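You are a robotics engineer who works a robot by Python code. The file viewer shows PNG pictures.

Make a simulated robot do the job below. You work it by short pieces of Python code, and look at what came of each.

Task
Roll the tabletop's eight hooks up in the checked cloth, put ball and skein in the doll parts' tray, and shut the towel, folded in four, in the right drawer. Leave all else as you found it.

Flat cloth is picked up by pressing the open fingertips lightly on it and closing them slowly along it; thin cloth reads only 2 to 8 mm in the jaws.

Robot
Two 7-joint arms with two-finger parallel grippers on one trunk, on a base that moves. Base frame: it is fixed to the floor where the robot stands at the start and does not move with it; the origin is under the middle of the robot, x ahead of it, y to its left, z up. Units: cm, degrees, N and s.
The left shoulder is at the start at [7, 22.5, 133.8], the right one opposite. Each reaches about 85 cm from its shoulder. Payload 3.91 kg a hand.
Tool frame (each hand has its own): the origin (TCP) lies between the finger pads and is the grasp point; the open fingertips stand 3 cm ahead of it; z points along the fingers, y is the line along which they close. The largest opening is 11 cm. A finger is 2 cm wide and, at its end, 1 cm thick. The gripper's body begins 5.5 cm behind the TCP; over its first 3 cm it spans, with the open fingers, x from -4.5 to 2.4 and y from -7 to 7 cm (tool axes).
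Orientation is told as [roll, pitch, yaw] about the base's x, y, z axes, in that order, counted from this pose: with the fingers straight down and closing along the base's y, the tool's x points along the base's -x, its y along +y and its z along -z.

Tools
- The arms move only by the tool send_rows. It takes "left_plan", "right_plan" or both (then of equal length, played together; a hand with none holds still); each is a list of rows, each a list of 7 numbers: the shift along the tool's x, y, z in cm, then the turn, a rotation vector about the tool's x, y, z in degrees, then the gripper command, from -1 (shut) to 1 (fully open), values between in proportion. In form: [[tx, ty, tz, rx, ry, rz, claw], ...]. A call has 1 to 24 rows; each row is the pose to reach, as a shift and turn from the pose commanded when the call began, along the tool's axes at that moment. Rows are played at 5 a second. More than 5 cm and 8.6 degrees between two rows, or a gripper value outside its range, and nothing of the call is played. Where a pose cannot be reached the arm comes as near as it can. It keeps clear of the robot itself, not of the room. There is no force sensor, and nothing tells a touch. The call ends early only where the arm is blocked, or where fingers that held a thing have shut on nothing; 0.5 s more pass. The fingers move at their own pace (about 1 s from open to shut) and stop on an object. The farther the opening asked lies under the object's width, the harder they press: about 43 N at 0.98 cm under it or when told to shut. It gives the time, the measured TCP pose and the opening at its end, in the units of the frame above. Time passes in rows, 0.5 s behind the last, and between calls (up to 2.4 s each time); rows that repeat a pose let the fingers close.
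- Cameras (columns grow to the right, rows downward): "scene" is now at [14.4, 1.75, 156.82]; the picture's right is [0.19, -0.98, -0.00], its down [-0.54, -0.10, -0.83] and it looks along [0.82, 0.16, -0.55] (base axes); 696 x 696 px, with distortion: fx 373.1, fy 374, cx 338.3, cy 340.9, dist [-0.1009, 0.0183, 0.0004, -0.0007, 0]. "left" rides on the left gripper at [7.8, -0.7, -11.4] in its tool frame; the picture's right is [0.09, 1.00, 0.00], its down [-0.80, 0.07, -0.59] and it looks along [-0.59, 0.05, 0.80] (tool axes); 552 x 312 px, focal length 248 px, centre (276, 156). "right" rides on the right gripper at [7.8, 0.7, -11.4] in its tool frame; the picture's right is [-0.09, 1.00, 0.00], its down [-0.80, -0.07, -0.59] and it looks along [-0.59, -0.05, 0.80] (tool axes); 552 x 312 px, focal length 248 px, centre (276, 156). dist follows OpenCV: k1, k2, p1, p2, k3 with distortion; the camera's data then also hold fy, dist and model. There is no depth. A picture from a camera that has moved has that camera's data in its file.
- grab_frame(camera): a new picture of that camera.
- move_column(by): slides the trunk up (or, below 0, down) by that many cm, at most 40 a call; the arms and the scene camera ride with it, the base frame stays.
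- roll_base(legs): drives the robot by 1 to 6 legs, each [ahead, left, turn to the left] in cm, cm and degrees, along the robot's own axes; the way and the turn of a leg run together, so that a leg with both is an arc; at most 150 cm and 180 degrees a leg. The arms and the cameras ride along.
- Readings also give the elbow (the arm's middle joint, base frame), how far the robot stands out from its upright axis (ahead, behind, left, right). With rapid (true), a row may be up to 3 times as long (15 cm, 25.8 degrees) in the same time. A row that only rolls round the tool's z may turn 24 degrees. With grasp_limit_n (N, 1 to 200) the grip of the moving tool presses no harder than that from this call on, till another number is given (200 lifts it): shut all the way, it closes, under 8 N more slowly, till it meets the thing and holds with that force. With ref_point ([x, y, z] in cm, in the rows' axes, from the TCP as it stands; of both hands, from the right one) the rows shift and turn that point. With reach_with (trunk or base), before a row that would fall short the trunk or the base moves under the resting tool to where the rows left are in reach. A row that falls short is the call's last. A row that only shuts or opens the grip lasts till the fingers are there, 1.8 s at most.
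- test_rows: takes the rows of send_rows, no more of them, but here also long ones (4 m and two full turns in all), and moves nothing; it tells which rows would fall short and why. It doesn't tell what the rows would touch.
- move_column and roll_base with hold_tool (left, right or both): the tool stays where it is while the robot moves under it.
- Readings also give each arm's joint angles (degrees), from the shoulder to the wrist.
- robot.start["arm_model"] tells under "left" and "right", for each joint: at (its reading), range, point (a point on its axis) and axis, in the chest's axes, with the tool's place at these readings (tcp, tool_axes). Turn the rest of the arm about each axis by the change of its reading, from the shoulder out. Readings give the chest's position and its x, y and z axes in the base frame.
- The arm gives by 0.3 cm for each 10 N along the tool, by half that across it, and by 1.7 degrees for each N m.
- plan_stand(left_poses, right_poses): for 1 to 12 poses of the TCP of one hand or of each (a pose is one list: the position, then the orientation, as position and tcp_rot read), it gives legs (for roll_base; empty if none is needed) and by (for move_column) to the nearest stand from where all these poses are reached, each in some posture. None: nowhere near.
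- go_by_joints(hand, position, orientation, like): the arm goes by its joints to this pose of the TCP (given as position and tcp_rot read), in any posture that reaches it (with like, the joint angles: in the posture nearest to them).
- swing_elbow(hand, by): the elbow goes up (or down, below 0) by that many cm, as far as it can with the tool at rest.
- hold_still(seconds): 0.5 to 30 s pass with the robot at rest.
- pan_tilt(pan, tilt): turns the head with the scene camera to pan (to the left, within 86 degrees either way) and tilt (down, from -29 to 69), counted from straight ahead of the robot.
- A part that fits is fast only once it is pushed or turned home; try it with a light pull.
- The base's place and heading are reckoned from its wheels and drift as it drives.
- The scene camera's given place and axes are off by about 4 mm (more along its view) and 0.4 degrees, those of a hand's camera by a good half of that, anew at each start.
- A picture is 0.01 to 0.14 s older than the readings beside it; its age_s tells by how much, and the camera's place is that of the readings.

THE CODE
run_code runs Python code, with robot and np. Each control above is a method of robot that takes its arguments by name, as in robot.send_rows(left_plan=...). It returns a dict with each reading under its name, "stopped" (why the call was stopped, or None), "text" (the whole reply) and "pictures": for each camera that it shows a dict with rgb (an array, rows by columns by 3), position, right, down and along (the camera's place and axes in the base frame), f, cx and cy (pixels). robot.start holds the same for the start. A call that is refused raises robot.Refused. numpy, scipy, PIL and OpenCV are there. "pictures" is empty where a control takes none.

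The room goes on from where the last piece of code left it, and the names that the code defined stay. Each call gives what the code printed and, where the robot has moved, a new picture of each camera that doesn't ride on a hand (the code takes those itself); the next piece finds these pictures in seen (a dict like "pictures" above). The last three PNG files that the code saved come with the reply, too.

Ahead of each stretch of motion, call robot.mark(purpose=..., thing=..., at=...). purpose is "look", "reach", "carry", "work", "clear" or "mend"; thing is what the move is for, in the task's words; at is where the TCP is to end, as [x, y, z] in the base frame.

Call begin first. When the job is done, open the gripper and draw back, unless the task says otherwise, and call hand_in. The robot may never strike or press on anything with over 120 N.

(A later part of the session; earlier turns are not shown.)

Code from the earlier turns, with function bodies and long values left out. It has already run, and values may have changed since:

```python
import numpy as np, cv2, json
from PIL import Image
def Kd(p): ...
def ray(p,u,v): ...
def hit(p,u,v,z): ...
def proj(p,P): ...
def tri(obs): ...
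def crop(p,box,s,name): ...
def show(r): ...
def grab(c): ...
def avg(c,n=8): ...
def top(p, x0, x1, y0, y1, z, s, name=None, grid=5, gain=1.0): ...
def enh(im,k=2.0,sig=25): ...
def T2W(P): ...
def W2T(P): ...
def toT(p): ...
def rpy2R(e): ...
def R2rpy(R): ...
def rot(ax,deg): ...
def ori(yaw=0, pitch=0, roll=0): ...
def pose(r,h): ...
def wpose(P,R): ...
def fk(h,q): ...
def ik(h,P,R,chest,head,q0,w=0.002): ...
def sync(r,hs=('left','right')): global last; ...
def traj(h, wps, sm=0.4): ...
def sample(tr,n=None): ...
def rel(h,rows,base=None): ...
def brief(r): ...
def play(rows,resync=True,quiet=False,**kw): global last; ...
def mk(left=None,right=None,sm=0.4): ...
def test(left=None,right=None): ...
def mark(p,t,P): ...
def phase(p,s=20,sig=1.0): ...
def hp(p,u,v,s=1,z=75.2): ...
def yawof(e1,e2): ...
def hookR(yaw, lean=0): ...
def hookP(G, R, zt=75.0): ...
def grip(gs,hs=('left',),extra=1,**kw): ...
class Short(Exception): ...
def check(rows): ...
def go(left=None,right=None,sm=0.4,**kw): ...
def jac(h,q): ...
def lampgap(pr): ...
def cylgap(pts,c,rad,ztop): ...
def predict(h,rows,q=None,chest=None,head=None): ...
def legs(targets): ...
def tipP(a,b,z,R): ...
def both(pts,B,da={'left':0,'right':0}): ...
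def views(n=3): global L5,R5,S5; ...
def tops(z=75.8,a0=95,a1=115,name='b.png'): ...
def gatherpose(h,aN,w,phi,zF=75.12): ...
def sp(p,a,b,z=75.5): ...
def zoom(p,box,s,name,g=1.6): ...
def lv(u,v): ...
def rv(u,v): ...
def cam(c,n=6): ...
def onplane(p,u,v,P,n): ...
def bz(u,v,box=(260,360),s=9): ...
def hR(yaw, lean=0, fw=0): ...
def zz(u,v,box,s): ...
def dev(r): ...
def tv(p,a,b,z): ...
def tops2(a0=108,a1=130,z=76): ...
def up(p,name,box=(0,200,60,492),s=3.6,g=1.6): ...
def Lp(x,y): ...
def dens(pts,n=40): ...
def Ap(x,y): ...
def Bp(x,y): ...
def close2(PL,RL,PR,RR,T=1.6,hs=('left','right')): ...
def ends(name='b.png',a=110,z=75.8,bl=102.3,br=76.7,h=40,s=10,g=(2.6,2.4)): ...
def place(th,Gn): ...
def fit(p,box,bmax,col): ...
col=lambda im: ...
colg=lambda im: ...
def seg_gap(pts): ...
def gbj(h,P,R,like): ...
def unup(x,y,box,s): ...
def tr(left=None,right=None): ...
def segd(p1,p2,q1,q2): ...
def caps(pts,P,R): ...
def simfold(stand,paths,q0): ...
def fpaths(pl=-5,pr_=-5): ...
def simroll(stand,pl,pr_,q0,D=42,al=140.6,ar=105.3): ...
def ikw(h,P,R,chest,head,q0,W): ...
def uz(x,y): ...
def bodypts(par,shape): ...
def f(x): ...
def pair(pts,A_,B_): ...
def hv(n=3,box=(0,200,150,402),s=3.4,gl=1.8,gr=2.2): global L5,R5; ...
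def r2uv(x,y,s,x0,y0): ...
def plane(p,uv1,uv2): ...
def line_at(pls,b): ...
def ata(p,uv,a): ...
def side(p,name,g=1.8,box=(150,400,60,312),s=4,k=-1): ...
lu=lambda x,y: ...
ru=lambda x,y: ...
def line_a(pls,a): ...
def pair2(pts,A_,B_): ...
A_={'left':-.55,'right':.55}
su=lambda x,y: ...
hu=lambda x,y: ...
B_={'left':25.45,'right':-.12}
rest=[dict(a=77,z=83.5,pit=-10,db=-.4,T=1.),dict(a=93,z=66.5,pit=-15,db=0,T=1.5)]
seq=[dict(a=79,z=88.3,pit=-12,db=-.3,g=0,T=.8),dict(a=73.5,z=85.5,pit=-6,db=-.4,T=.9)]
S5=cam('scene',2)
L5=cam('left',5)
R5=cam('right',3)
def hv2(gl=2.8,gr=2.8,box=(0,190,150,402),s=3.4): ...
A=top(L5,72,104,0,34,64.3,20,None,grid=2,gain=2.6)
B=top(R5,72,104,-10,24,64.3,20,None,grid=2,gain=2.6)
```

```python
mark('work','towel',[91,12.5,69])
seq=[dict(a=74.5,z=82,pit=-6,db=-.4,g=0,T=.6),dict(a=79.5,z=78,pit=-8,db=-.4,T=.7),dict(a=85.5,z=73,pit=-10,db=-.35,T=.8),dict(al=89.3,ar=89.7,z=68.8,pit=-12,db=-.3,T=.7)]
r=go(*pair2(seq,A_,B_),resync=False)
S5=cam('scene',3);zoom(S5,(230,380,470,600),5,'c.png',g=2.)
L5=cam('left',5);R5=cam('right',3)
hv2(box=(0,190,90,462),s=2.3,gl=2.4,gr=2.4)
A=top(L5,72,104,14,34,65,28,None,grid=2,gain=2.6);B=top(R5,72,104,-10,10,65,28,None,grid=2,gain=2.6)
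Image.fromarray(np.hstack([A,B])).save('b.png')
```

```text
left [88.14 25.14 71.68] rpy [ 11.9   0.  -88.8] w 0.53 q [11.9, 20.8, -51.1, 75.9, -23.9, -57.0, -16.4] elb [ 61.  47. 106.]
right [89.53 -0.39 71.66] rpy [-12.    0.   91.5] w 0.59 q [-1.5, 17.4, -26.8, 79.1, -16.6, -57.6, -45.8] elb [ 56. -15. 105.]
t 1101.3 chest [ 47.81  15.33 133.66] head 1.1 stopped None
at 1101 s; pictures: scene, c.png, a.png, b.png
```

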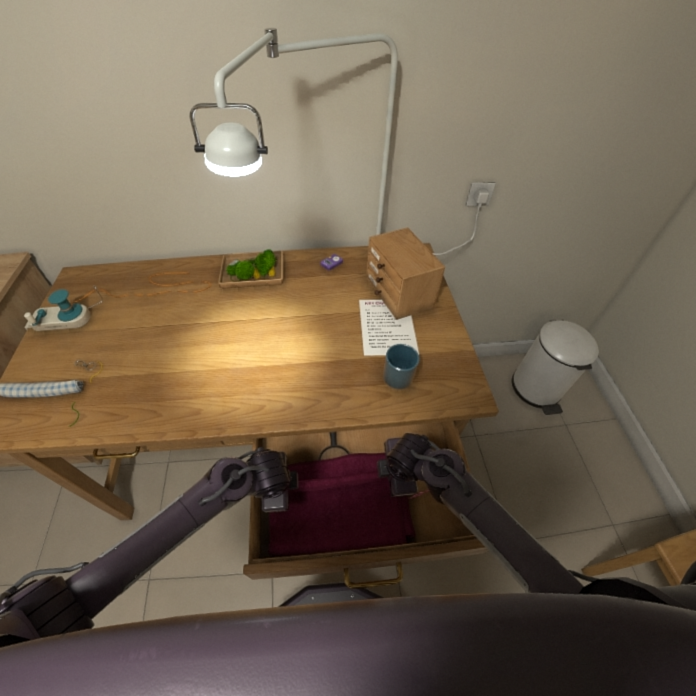

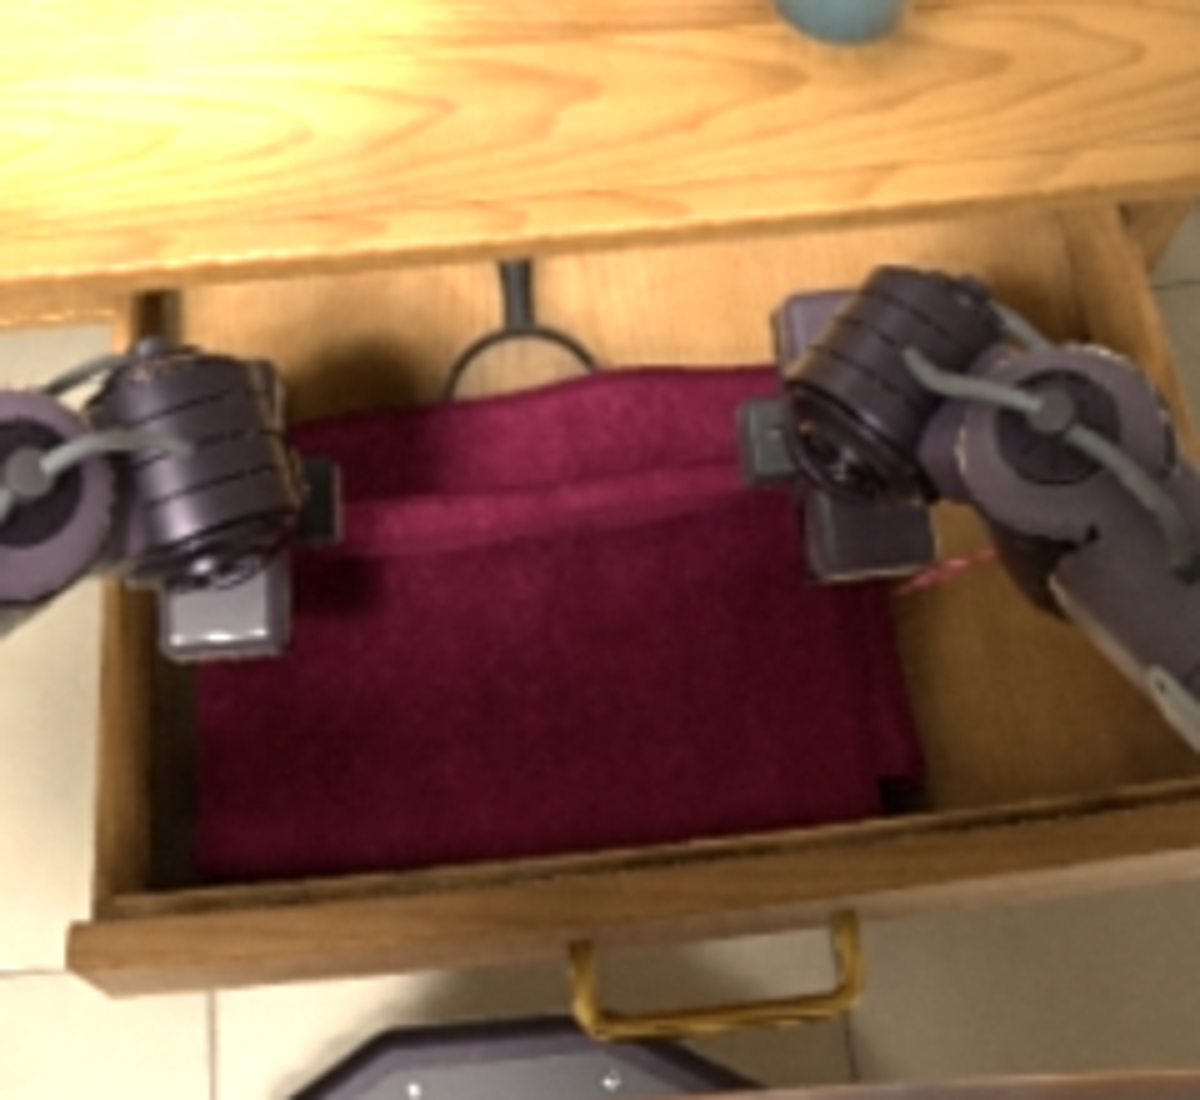

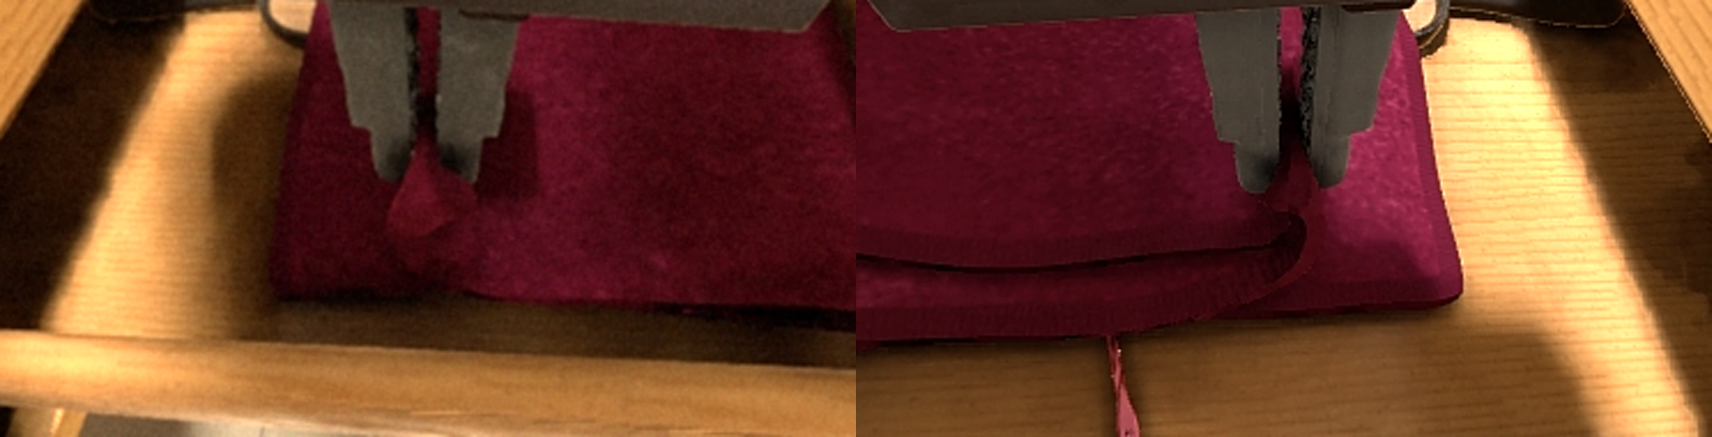

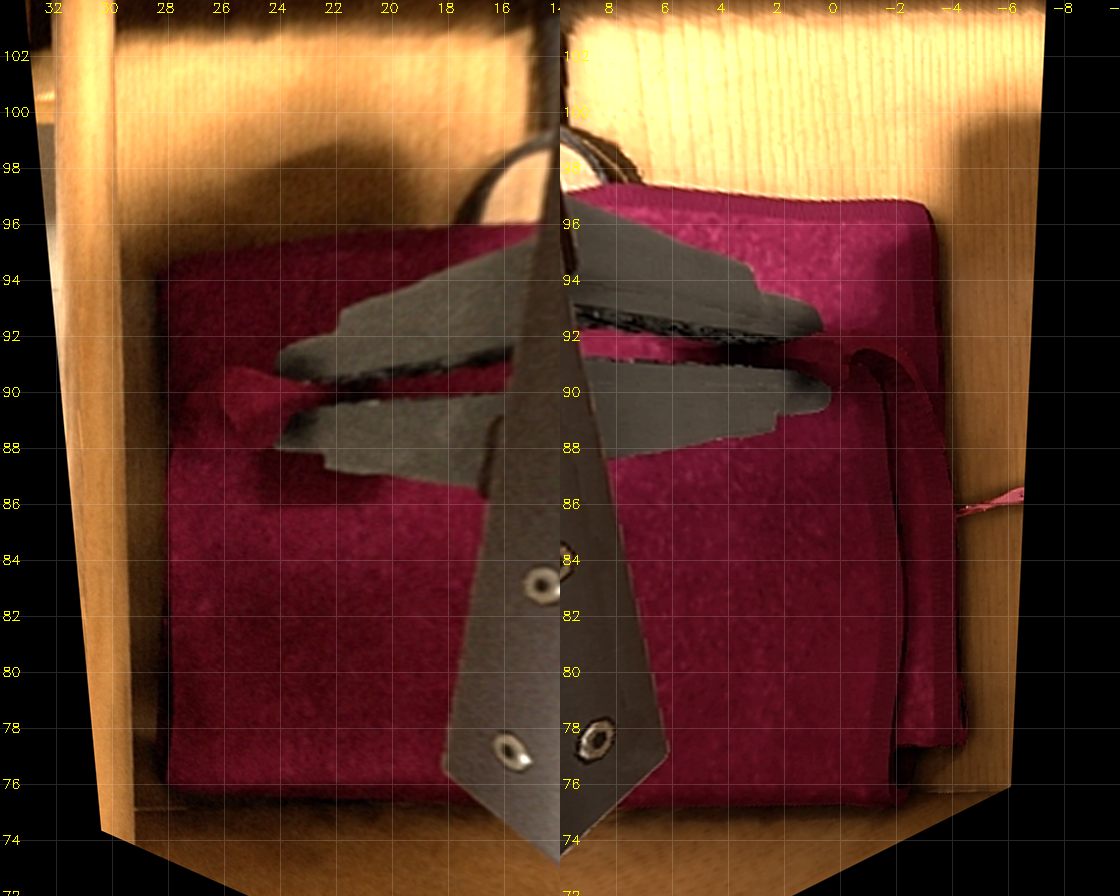

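```python
r=go(*pair2([dict(al=91.0,ar=91.4,z=67.2,pit=-12,db=-.25,g=0,T=.5),dict(al=91.5,ar=91.9,z=66.3,pit=-12,db=-.2,T=.5)],A_,B_),resync=False)
mark('clear','towel',[92,12.5,80])
seq=[dict(al=92.3,ar=92.7,z=66.5,pit=-13,db=-.2,g=2.3,T=.6),dict(al=93.4,ar=93.8,z=66.9,pit=-14,db=-.2,g=4.,T=.6),dict(al=95.2,ar=95.4,z=67.7,pit=-16,db=-.2,g=4.4,T=.7),dict(al=95.5,ar=95.6,z=70.5,pit=-18,db=-.2,g=4.4,T=.5),dict(a=92,z=76,pit=-18,db=-.2,g=4.4,T=.6)]
r=go(*pair2(seq,A_,B_),resync=False)
S5=cam('scene',3);zoom(S5,(230,380,470,600),5,'c.png',g=2.)
L5=cam('left',5);R5=cam('right',3)
hv2(box=(0,190,90,462),s=2.3,gl=2.2,gr=2.2)
```

```text
left [90.31 25.23 69.17] rpy [ 11.9   0.  -88.8] w 0.53 q [15.8, 17.1, -52.5, 65.6, -21.9, -52.1, -18.9] elb [ 63.  45. 106.]
right [91.8  -0.37 69.13] rpy [-12.    0.   91.5] w 0.59 q [4.2, 14.9, -28.4, 68.5, -15.4, -53.2, -47.4] elb [ 59. -14. 105.]
t 1103.8 chest [ 47.84  15.33 133.66] head 1.1 stopped None
left [90.56 25.24 78.79] rpy [ 18.1  -0.2 -88.8] w 4.34 q [11.1, 25.3, -48.1, 89.9, -25.5, -63.6, -14.6] elb [ 61.  50. 107.]
right [91.64 -0.45 78.78] rpy [-17.8  -0.1  91.5] w 4.4 q [-4.6, 19.8, -23.4, 93.2, -17.8, -63.1, -45.0] elb [ 55. -17. 105.]
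t 1107.6 chest [ 47.81  15.32 133.62] head 1.1 stopped None
at 1108 s; pictures: scene, c.png, a.png
```

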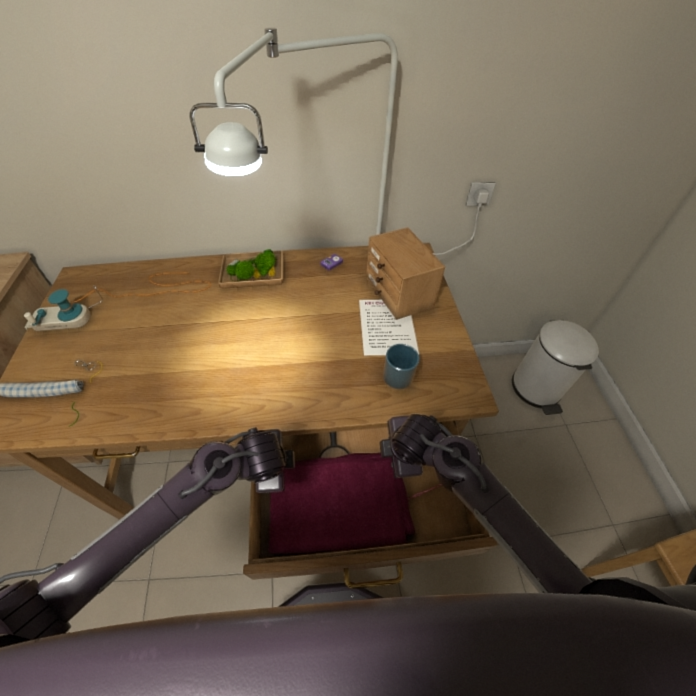

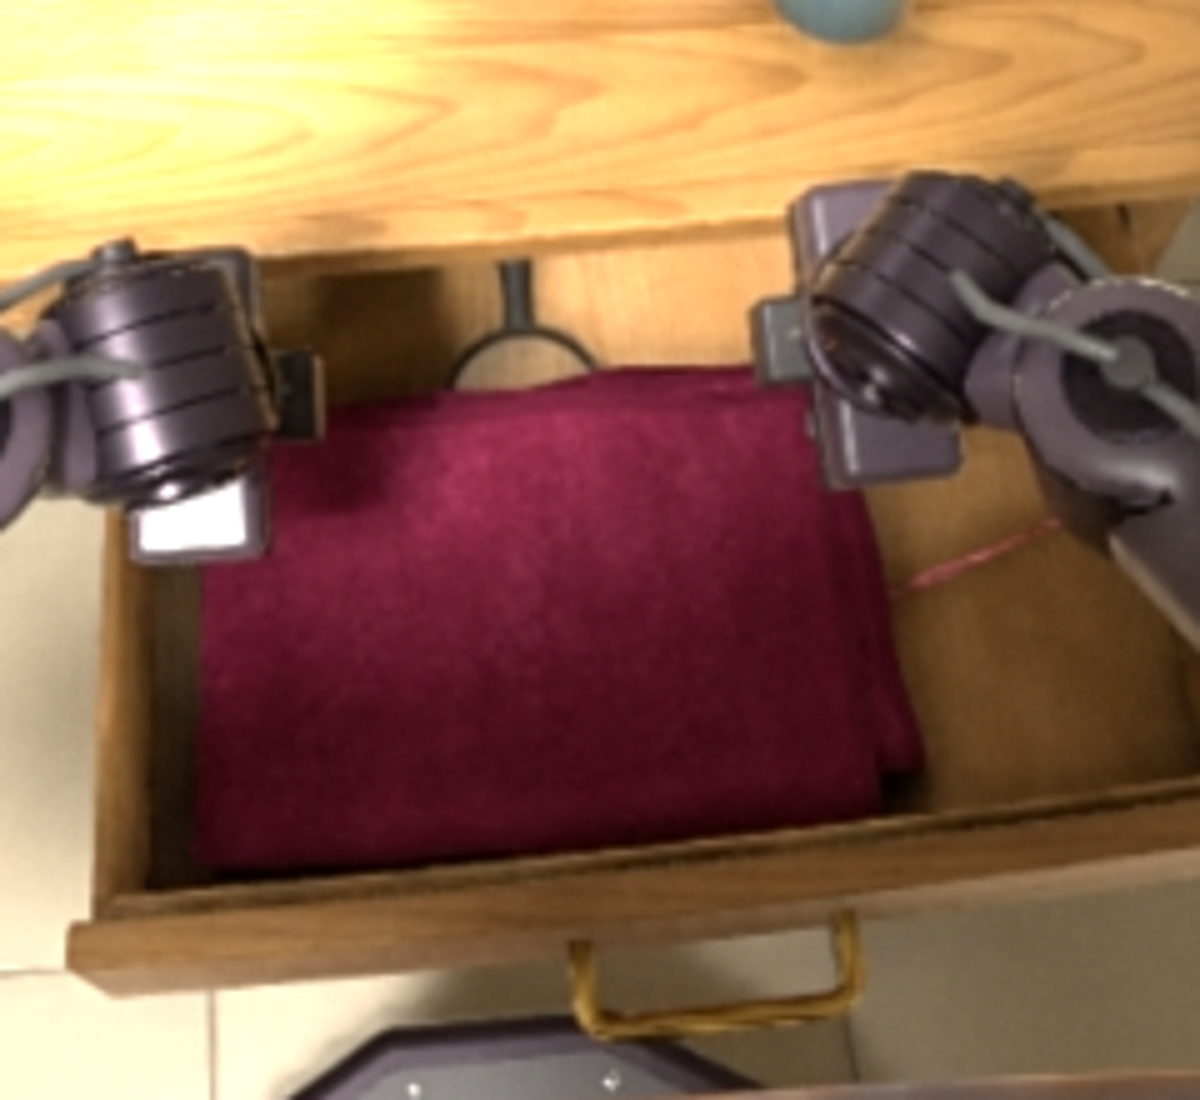

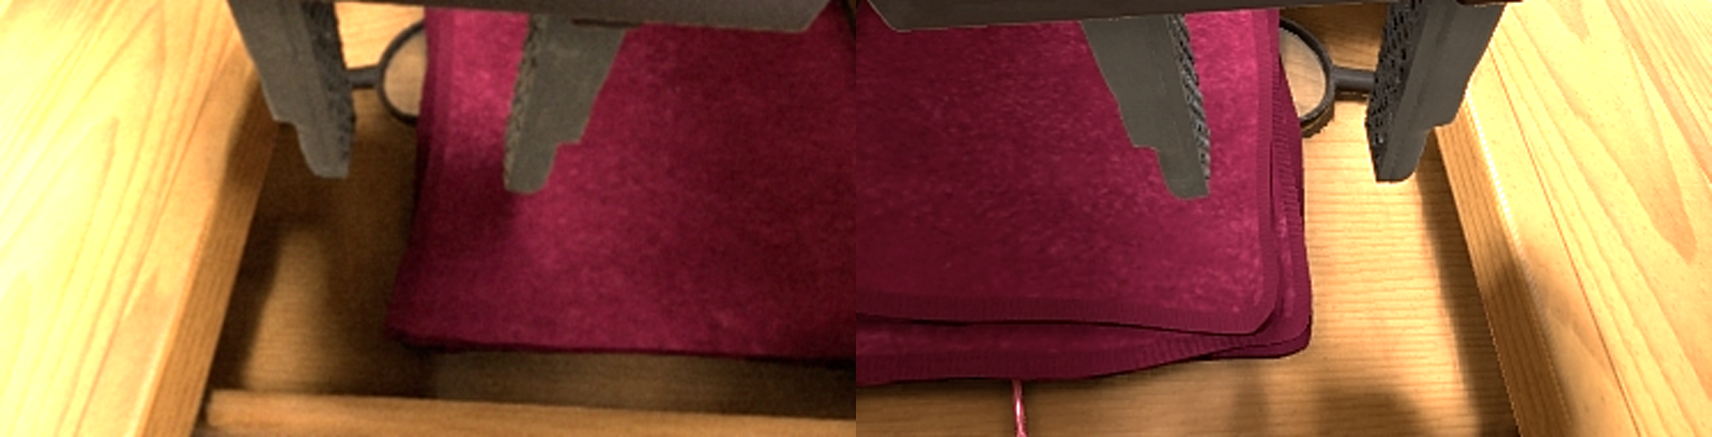

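```python
up(L5,'a.png',box=(0,130,150,360),s=6.,g=3.2);up(R5,'c.png',box=(0,130,170,380),s=6.,g=3.)
A=top(L5,72,102,10,34,65.5,26,None,grid=2,gain=2.8);B=top(R5,72,102,-10,14,65.5,26,None,grid=2,gain=2.8)
Image.fromarray(np.hstack([A,B])).save('b.png');Lw=L5;Rw=R5
```

```text
at 1108 s; pictures: a.png, c.png, b.png
```

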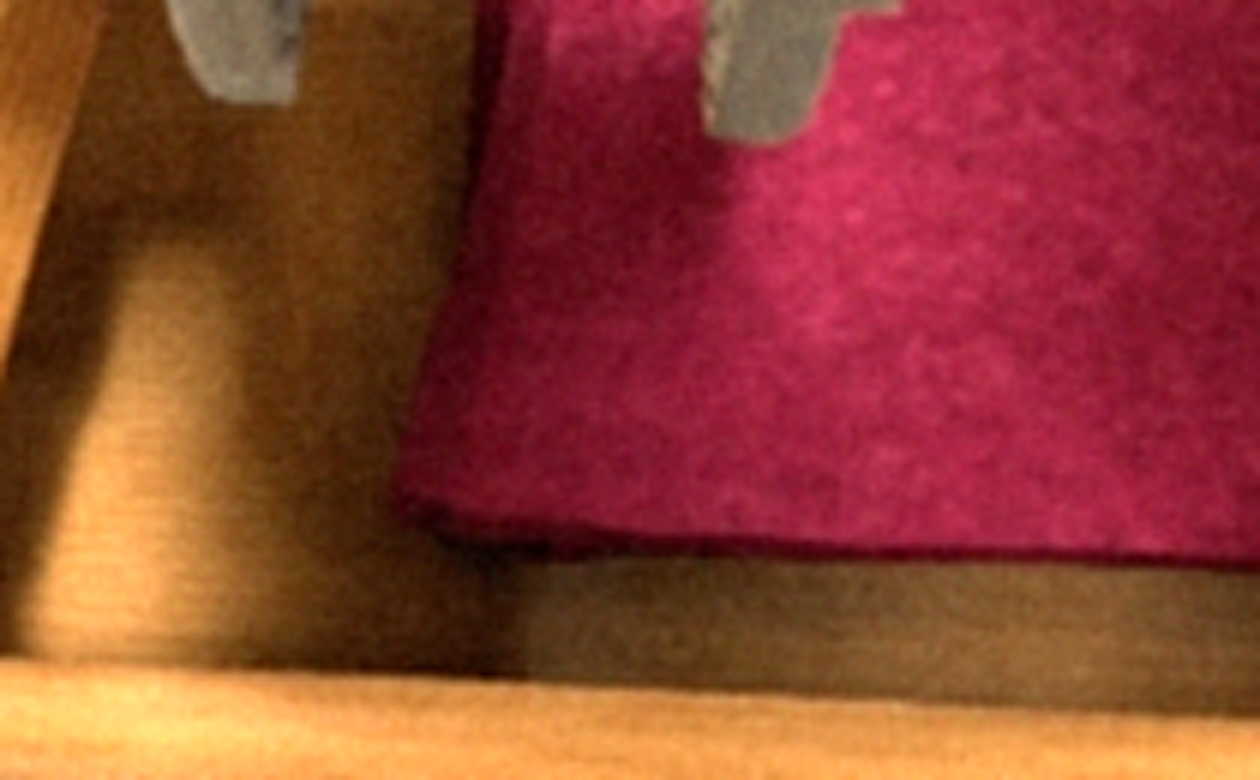

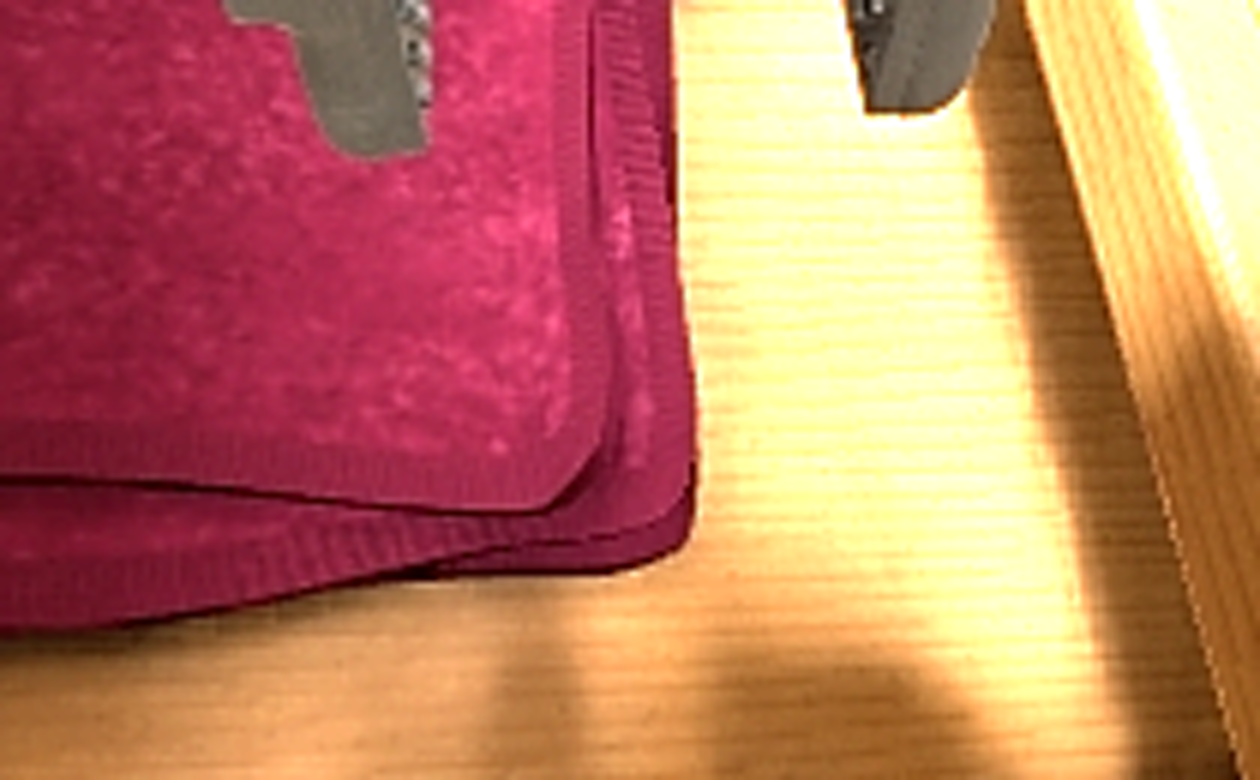

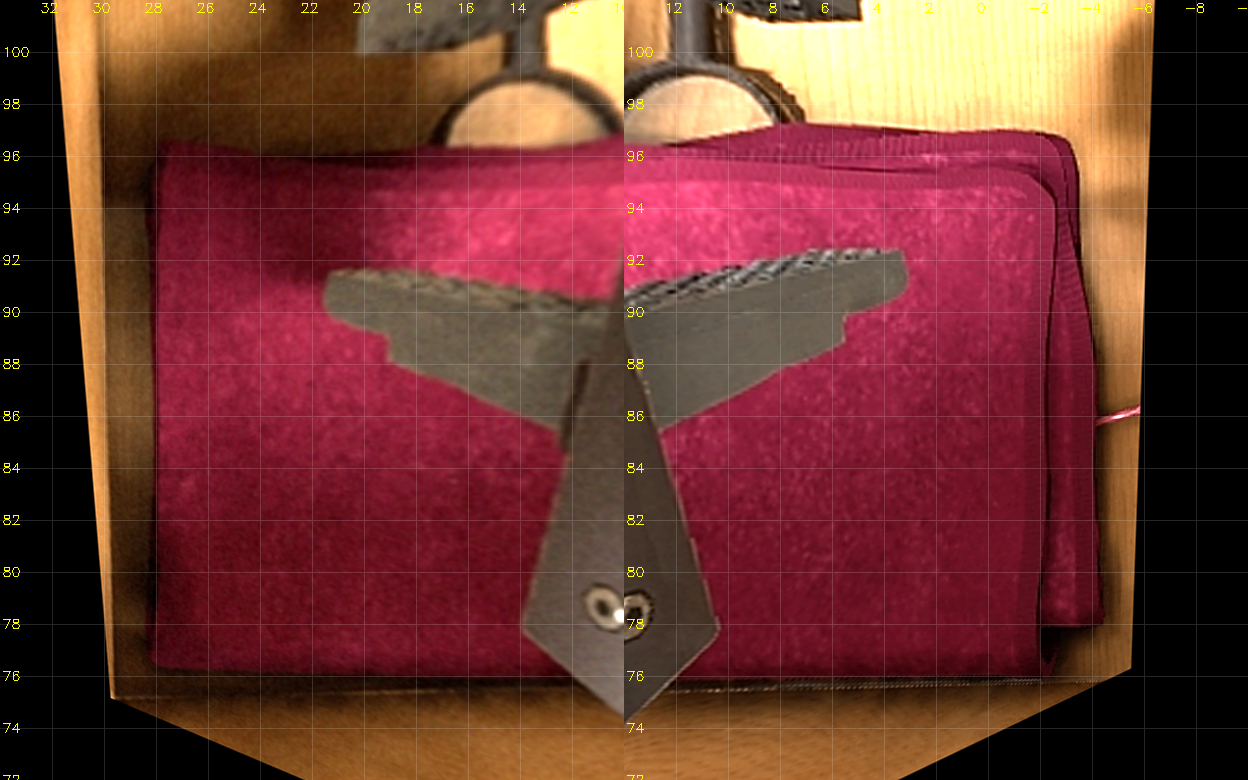

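```python
Rq=rot('z',1.3)@ori(90,-58)
Tq=np.array([72.0,-5,67.5])
wr_=[dict(p=tipP(82,-3,78,ori(90,-28)),R=ori(90,-28),g=2.5,T=.6),dict(p=tipP(69.5,-5,76.5,ori(90,-48)),R=ori(90,-48),g=0,T=.8),dict(p=tipP(68.3,-5,68.5,Rq),R=Rq,g=0,T=.8)]
wl_=[dict(p=[86,32,86],R=ori(-75,-15),g=8,T=.9),dict(p=[82,42,90],R=ori(-50,-15),g=9,T=1.3)]
push=[dict(p=tipP(71.5,-5,67.5,Rq),R=Rq,T=.5),dict(p=tipP(104,-4.3,67.5,Rq),R=Rq,v=12)]
tr(wl_,wr_);tr(None,wr_+push)
```

```text
ok left 35.8 [-19.0, -7.0, 24.0, 120.0, -69.0, -81.0, -5.0] elb [46.0, 35.0, 105.0] wr [77.0, 42.0, 108.0] right 44.9 [-31.0, 27.0, -56.0, 71.0, 57.0, 10.0, -47.0] elb [42.0, -19.0, 109.0] wr [50.0, -5.0, 80.0]
ok right 44.9 [12.0, 14.0, -49.0, 42.0, 25.0, -0.0, -46.0] elb [62.0, -13.0, 105.0] wr [85.0, -5.0, 79.0]
at 1108 s; pictures: scene
```

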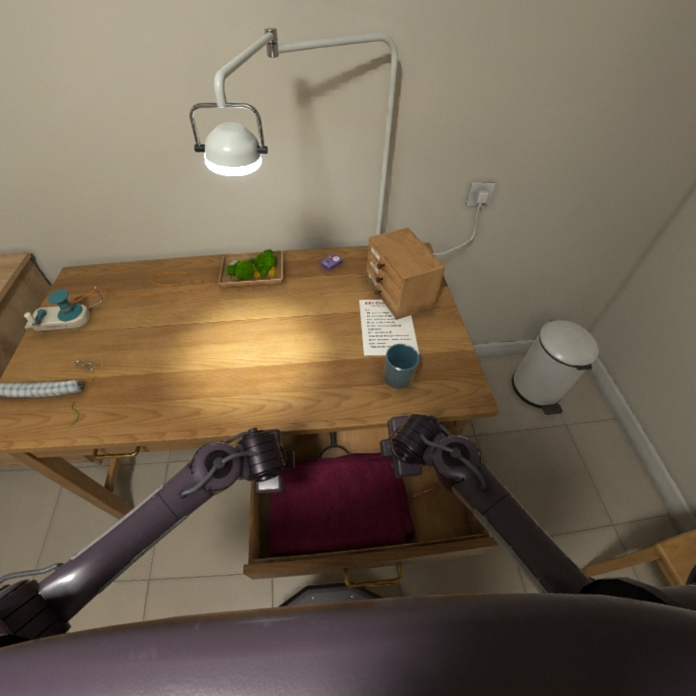

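```python
wl_=[dict(p=[88,30,85],R=ori(-80,-16),g=8,T=.9),dict(p=[86,35,89],R=ori(-65,-15),g=9,T=1.3)]
mark('reach','right drawer',tipP(71.5,-5,67.5,Rq))
r=go(wl_,wr_,resync=False)
S5=cam('scene',6);Sp=S5;top(S5,66,106,-22,38,65.5,22,'b.png',grid=2,gain=2.)
R5=cam('right',3);side(R5,'a.png',g=1.8,box=(120,430,60,312),s=3.5)
```

```text
left [85.99 34.97 88.95] rpy [ 13.7  -6.2 -65.6] w 9.05 q [-14.3, 8.0, 0.4, 114.7, -56.6, -81.2, -5.9] elb [ 49.  42. 104.]
right [65.77 -5.09 70.07] rpy [-57.8   0.1  91.2] w 0.0 q [-31.3, 26.5, -55.8, 71.0, 56.6, 9.9, -48.0] elb [ 42. -19. 110.]
t 1110.9 chest [ 47.58  15.32 133.61] head 1.1 stopped None
at 1111 s; pictures: scene, b.png, a.png
```

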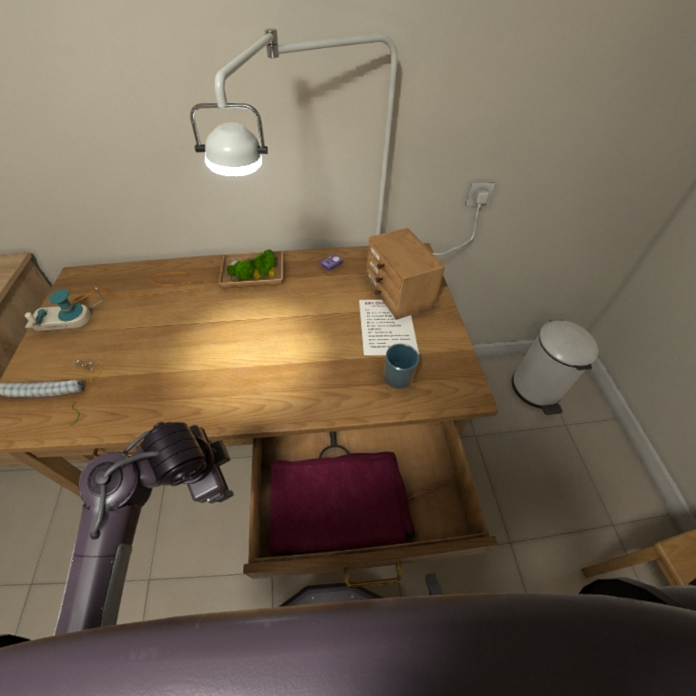

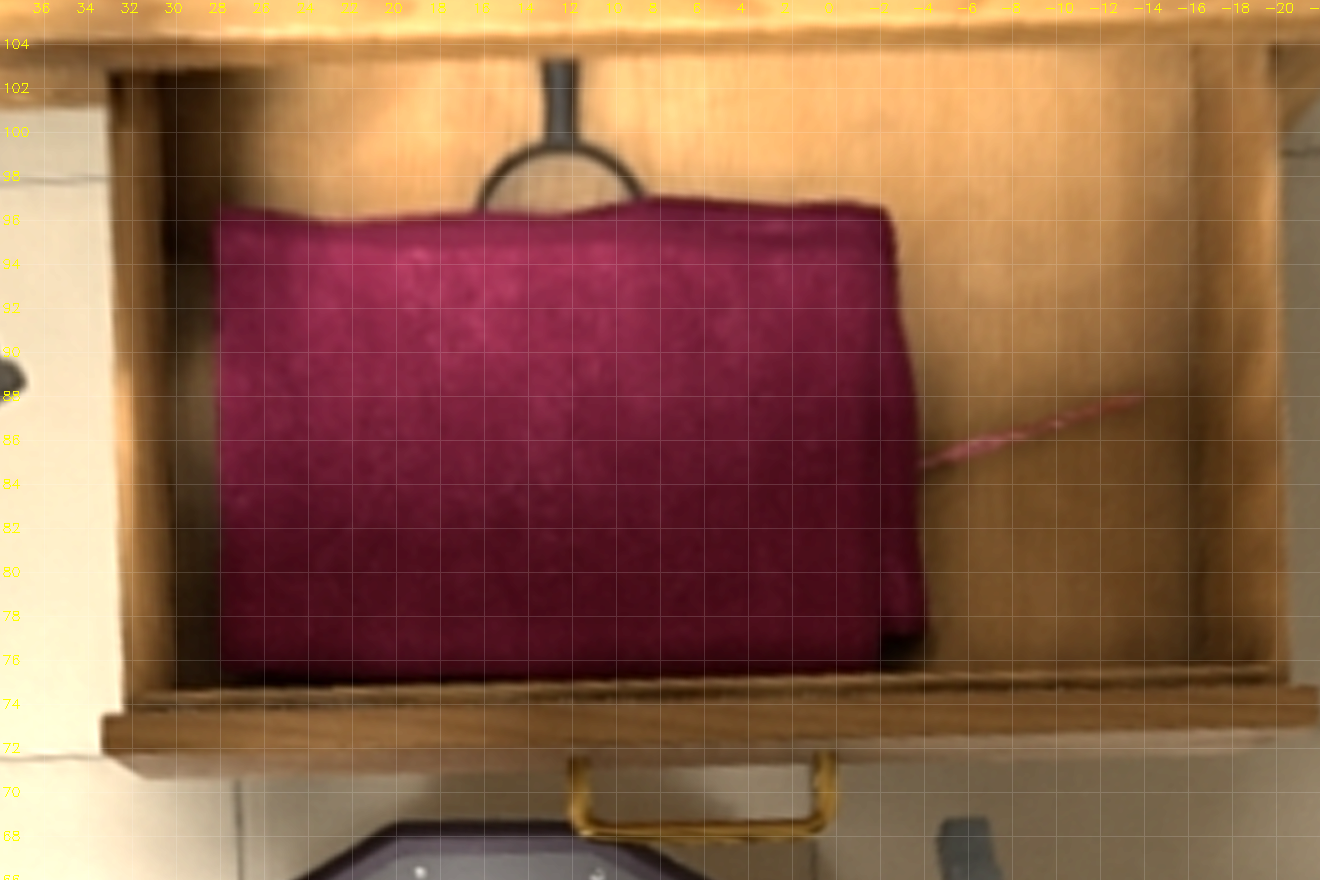

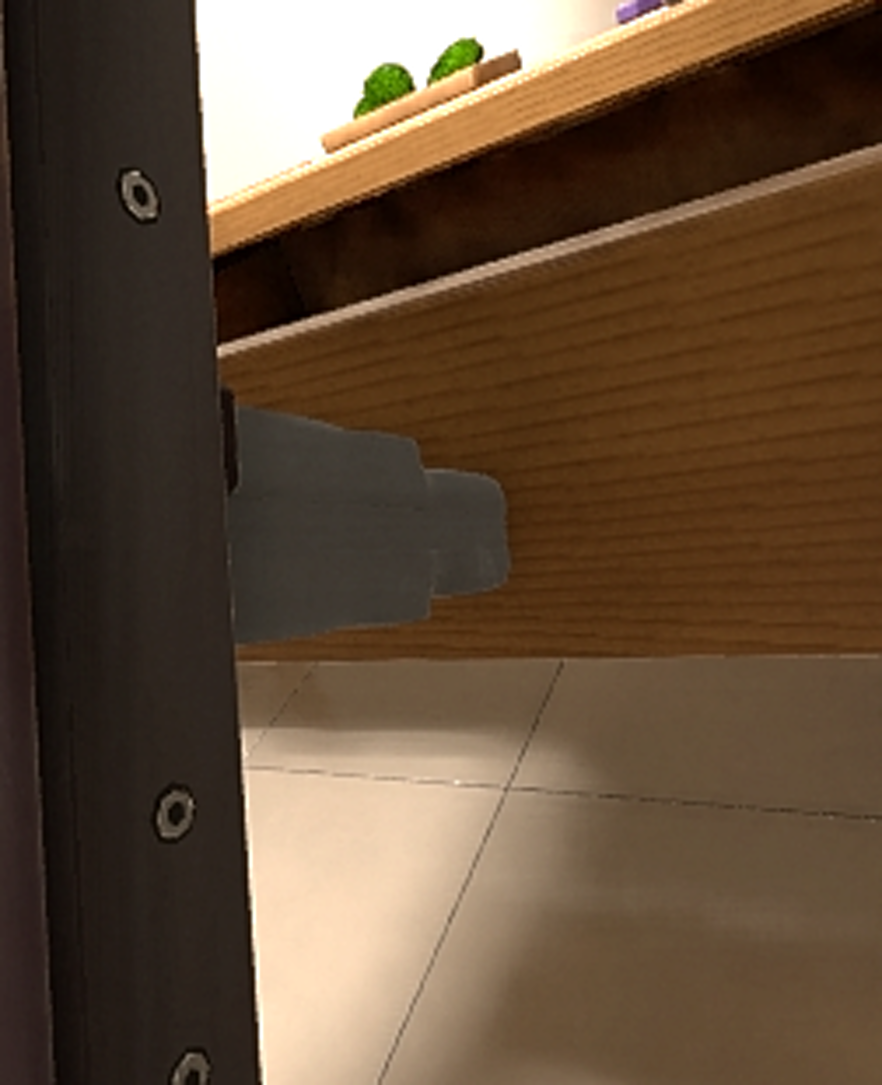

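```python
Rq2=rot('z',1.3)@ori(90,-63)
mark('work','right drawer',tipP(103.7,-4.3,67.2,Rq2))
r=go(right=[dict(p=tipP(70.8,-5,67.3,Rq),R=Rq,g=0,T=.5),dict(p=tipP(73.5,-4.95,67.2,Rq),R=Rq,T=.7),dict(p=tipP(98,-4.4,67.2,Rq2),R=Rq2,v=11),dict(p=tipP(102.1,-4.3,67.2,Rq2),R=Rq2,v=5)],resync=False)
R5=cam('right',3);side(R5,'a.png',g=2.2,box=(120,430,60,312),s=3.5)
S5=cam('scene',6);zoom(S5,(220,400,490,480),6,'b.png',g=1.8)
```

```text
left [85.99 34.99 88.94] rpy [ 13.7  -6.3 -65.6] w 9.05 q [-14.5, 8.1, 0.4, 115.0, -56.6, -81.2, -5.8] elb [ 48.  42. 104.]
right [99.36 -4.35 68.5 ] rpy [-62.8   0.   91.6] w 0.0 q [9.3, 11.7, -47.1, 39.0, 30.4, 7.8, -46.6] elb [ 61. -12. 105.]
t 1116.0 chest [ 47.73  15.36 133.61] head 1.1 stopped None
at 1116 s; pictures: scene, a.png, b.png
```

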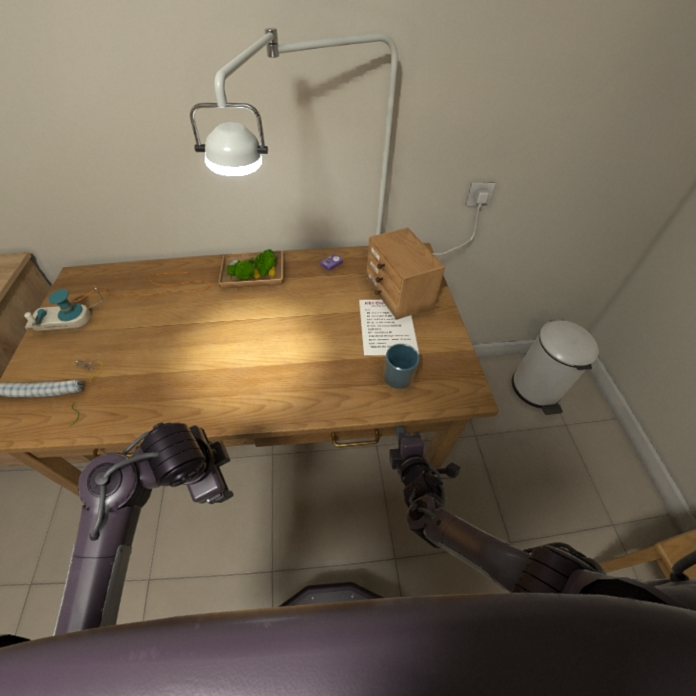

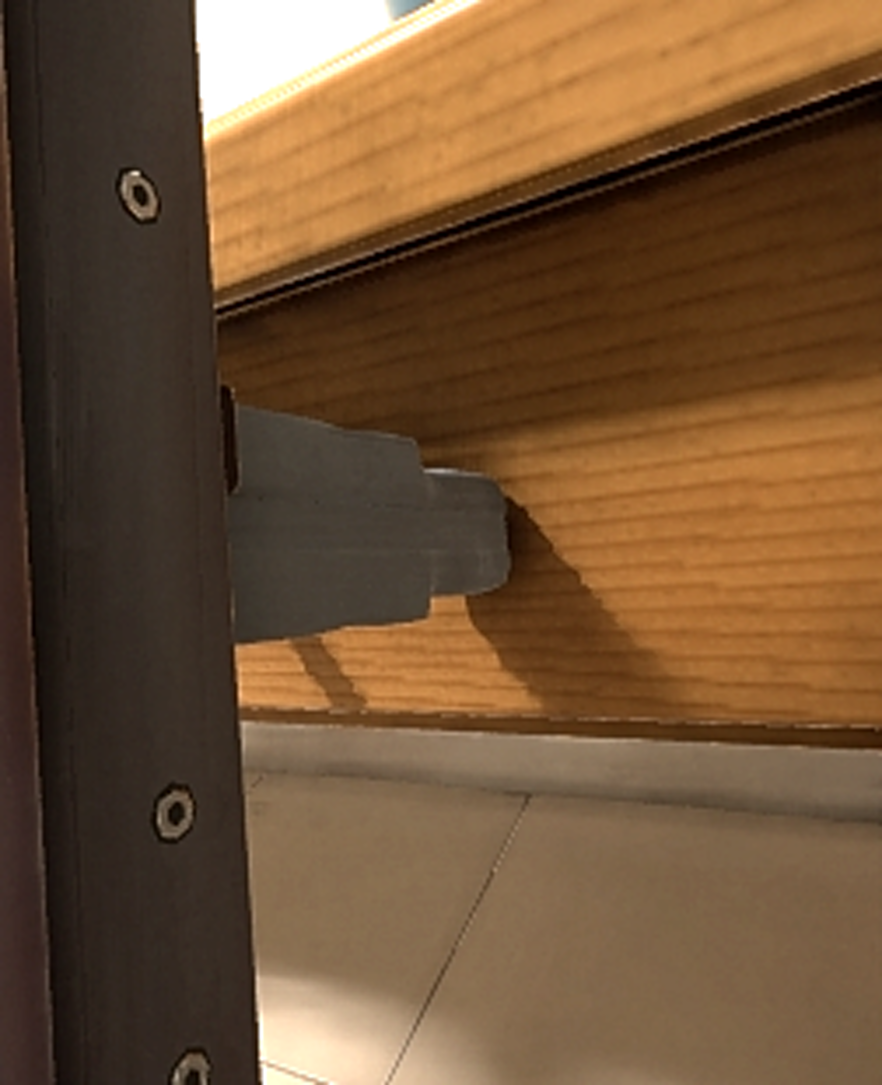

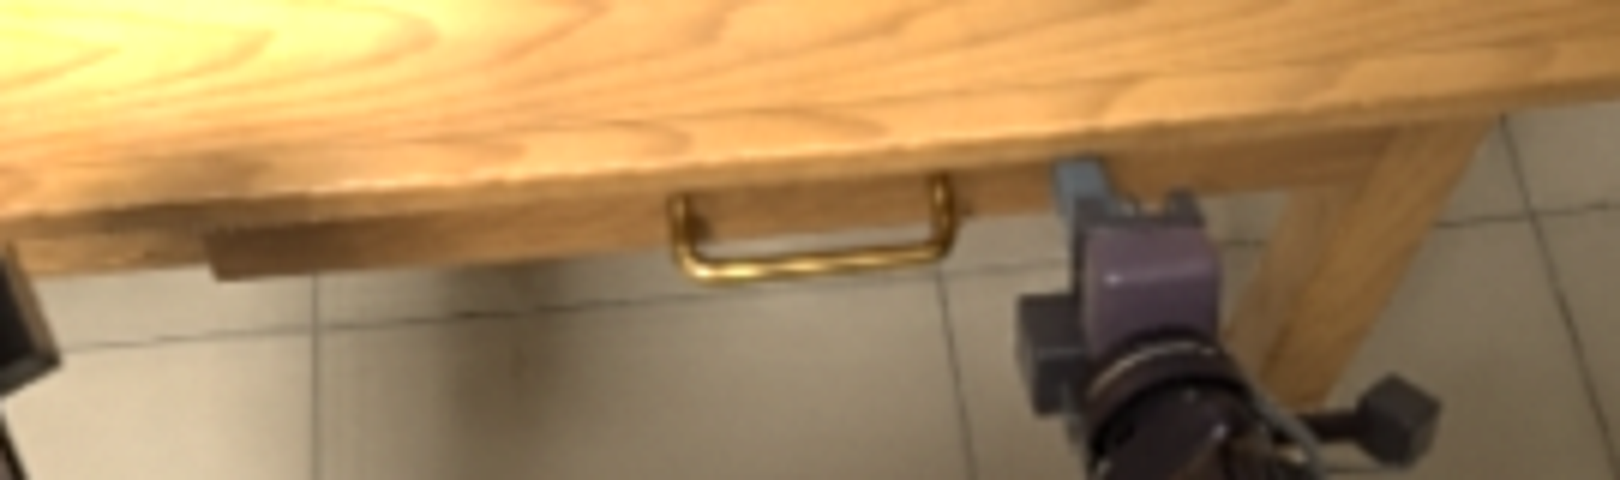

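```python
r=go(right=[dict(p=tipP(103.95,-4.25,67.2,Rq2),R=Rq2,g=0,T=1.0)],resync=False)
P,R=pose(r,'right');print('tip',P+3*R[:,2])
R5=cam('right',3);side(R5,'a.png',g=2.2,box=(120,430,60,312),s=3.5)
S5=cam('scene',6);zoom(S5,(220,400,490,480),6,'b.png',g=1.8)
```

```text
left [85.9  35.02 88.94] rpy [ 13.7  -6.3 -65.7] w 9.05 q [-14.4, 8.1, 0.3, 114.8, -56.6, -81.1, -5.8] elb [ 49.  42. 104.]
right [100.8   -4.31  68.5 ] rpy [-62.8   0.   91.6] w 0.0 q [12.3, 9.7, -46.6, 34.2, 29.1, 9.1, -46.3] elb [ 63. -11. 105.]
t 1117.8 chest [ 47.53  15.37 133.61] head 1.1 stopped None
tip [103.47  -4.24  67.13]
at 1118 s; pictures: scene, a.png, b.png
```

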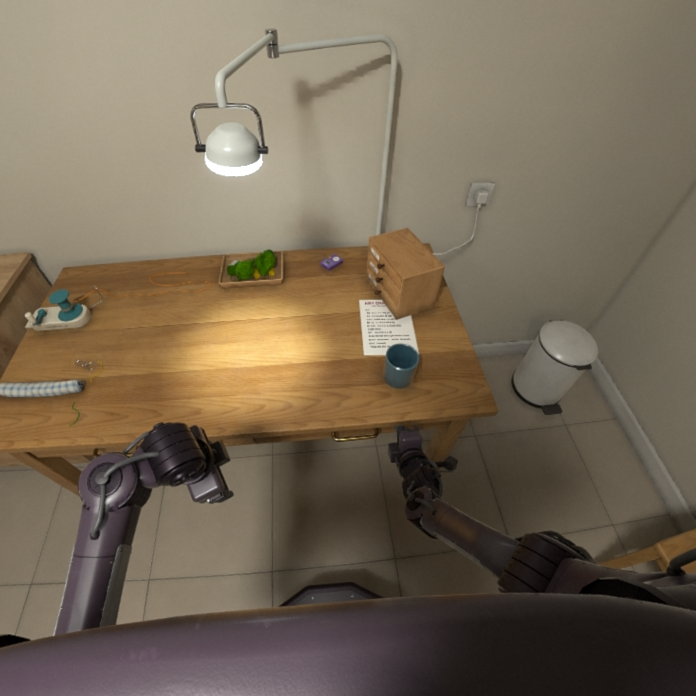

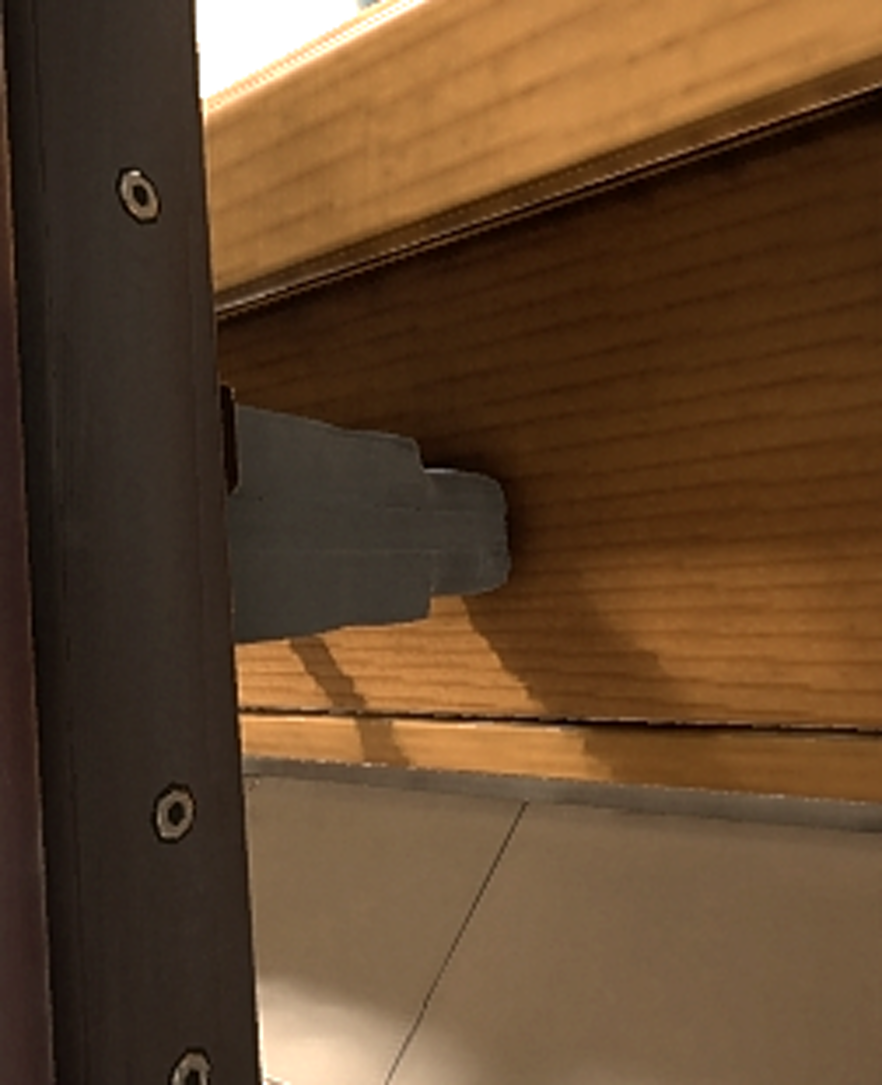

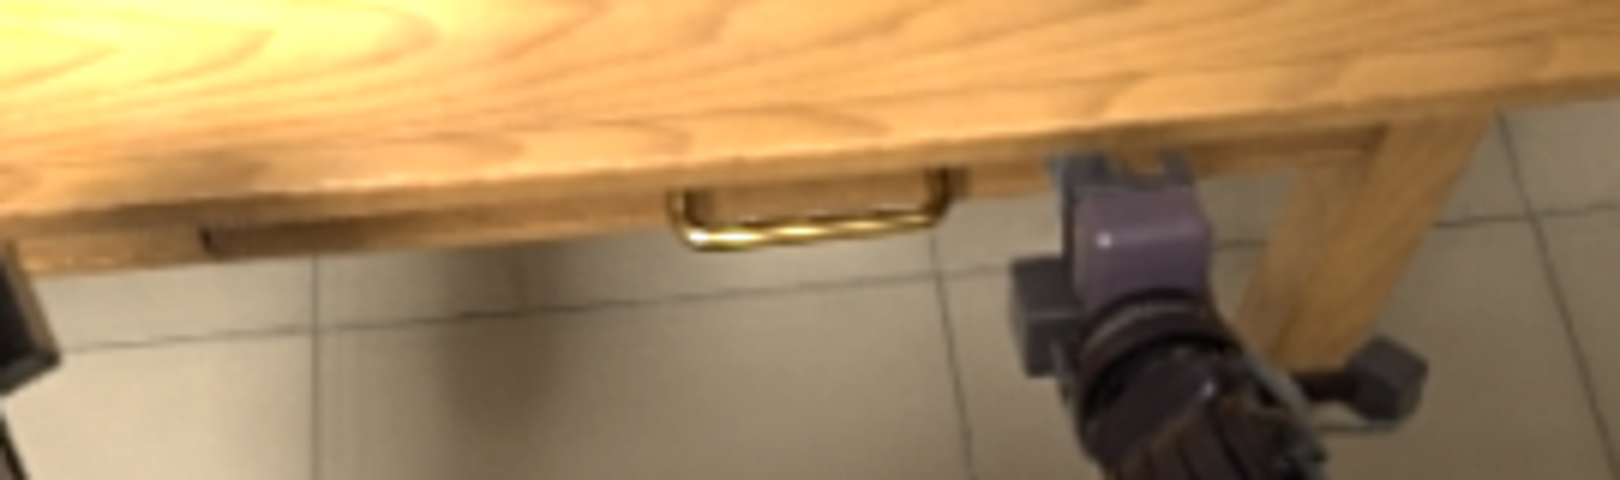

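```python
mark('clear','right drawer',[83,-7,82])
r=go(right=[dict(p=tipP(96,-4.5,68.5,Rq2),R=Rq2,g=0,T=.6),dict(p=[86,-6,74],R=ori(85,-50),g=5,T=.6),dict(p=[82,-8,84],R=ori(70,-28),g=9,T=.8)],resync=False)
S5=cam('scene',8);Sfin=S5
zoom(S5,(0,230,510,480),3,'b.png',g=1.4)
A=top(S5,94,170,-30,108,75.3,10,'c.png',grid=10,gain=1.3)
zoom(S5,(220,400,490,480),6,'a.png',g=1.8)
```

```text
left [85.99 34.95 88.93] rpy [ 13.7  -6.2 -65.6] w 9.05 q [-14.4, 8.0, 0.4, 114.9, -56.7, -81.2, -5.9] elb [ 49.  42. 104.]
right [81.99 -8.12 83.94] rpy [-26.4  -9.5  72.1] w 8.99 q [-29.0, 47.5, -22.7, 118.6, -3.9, -50.4, -14.6] elb [ 47. -29. 114.]
t 1120.6 chest [ 47.67  15.26 133.59] head 1.1 stopped None
at 1121 s; pictures: scene, b.png, c.png, a.png
```

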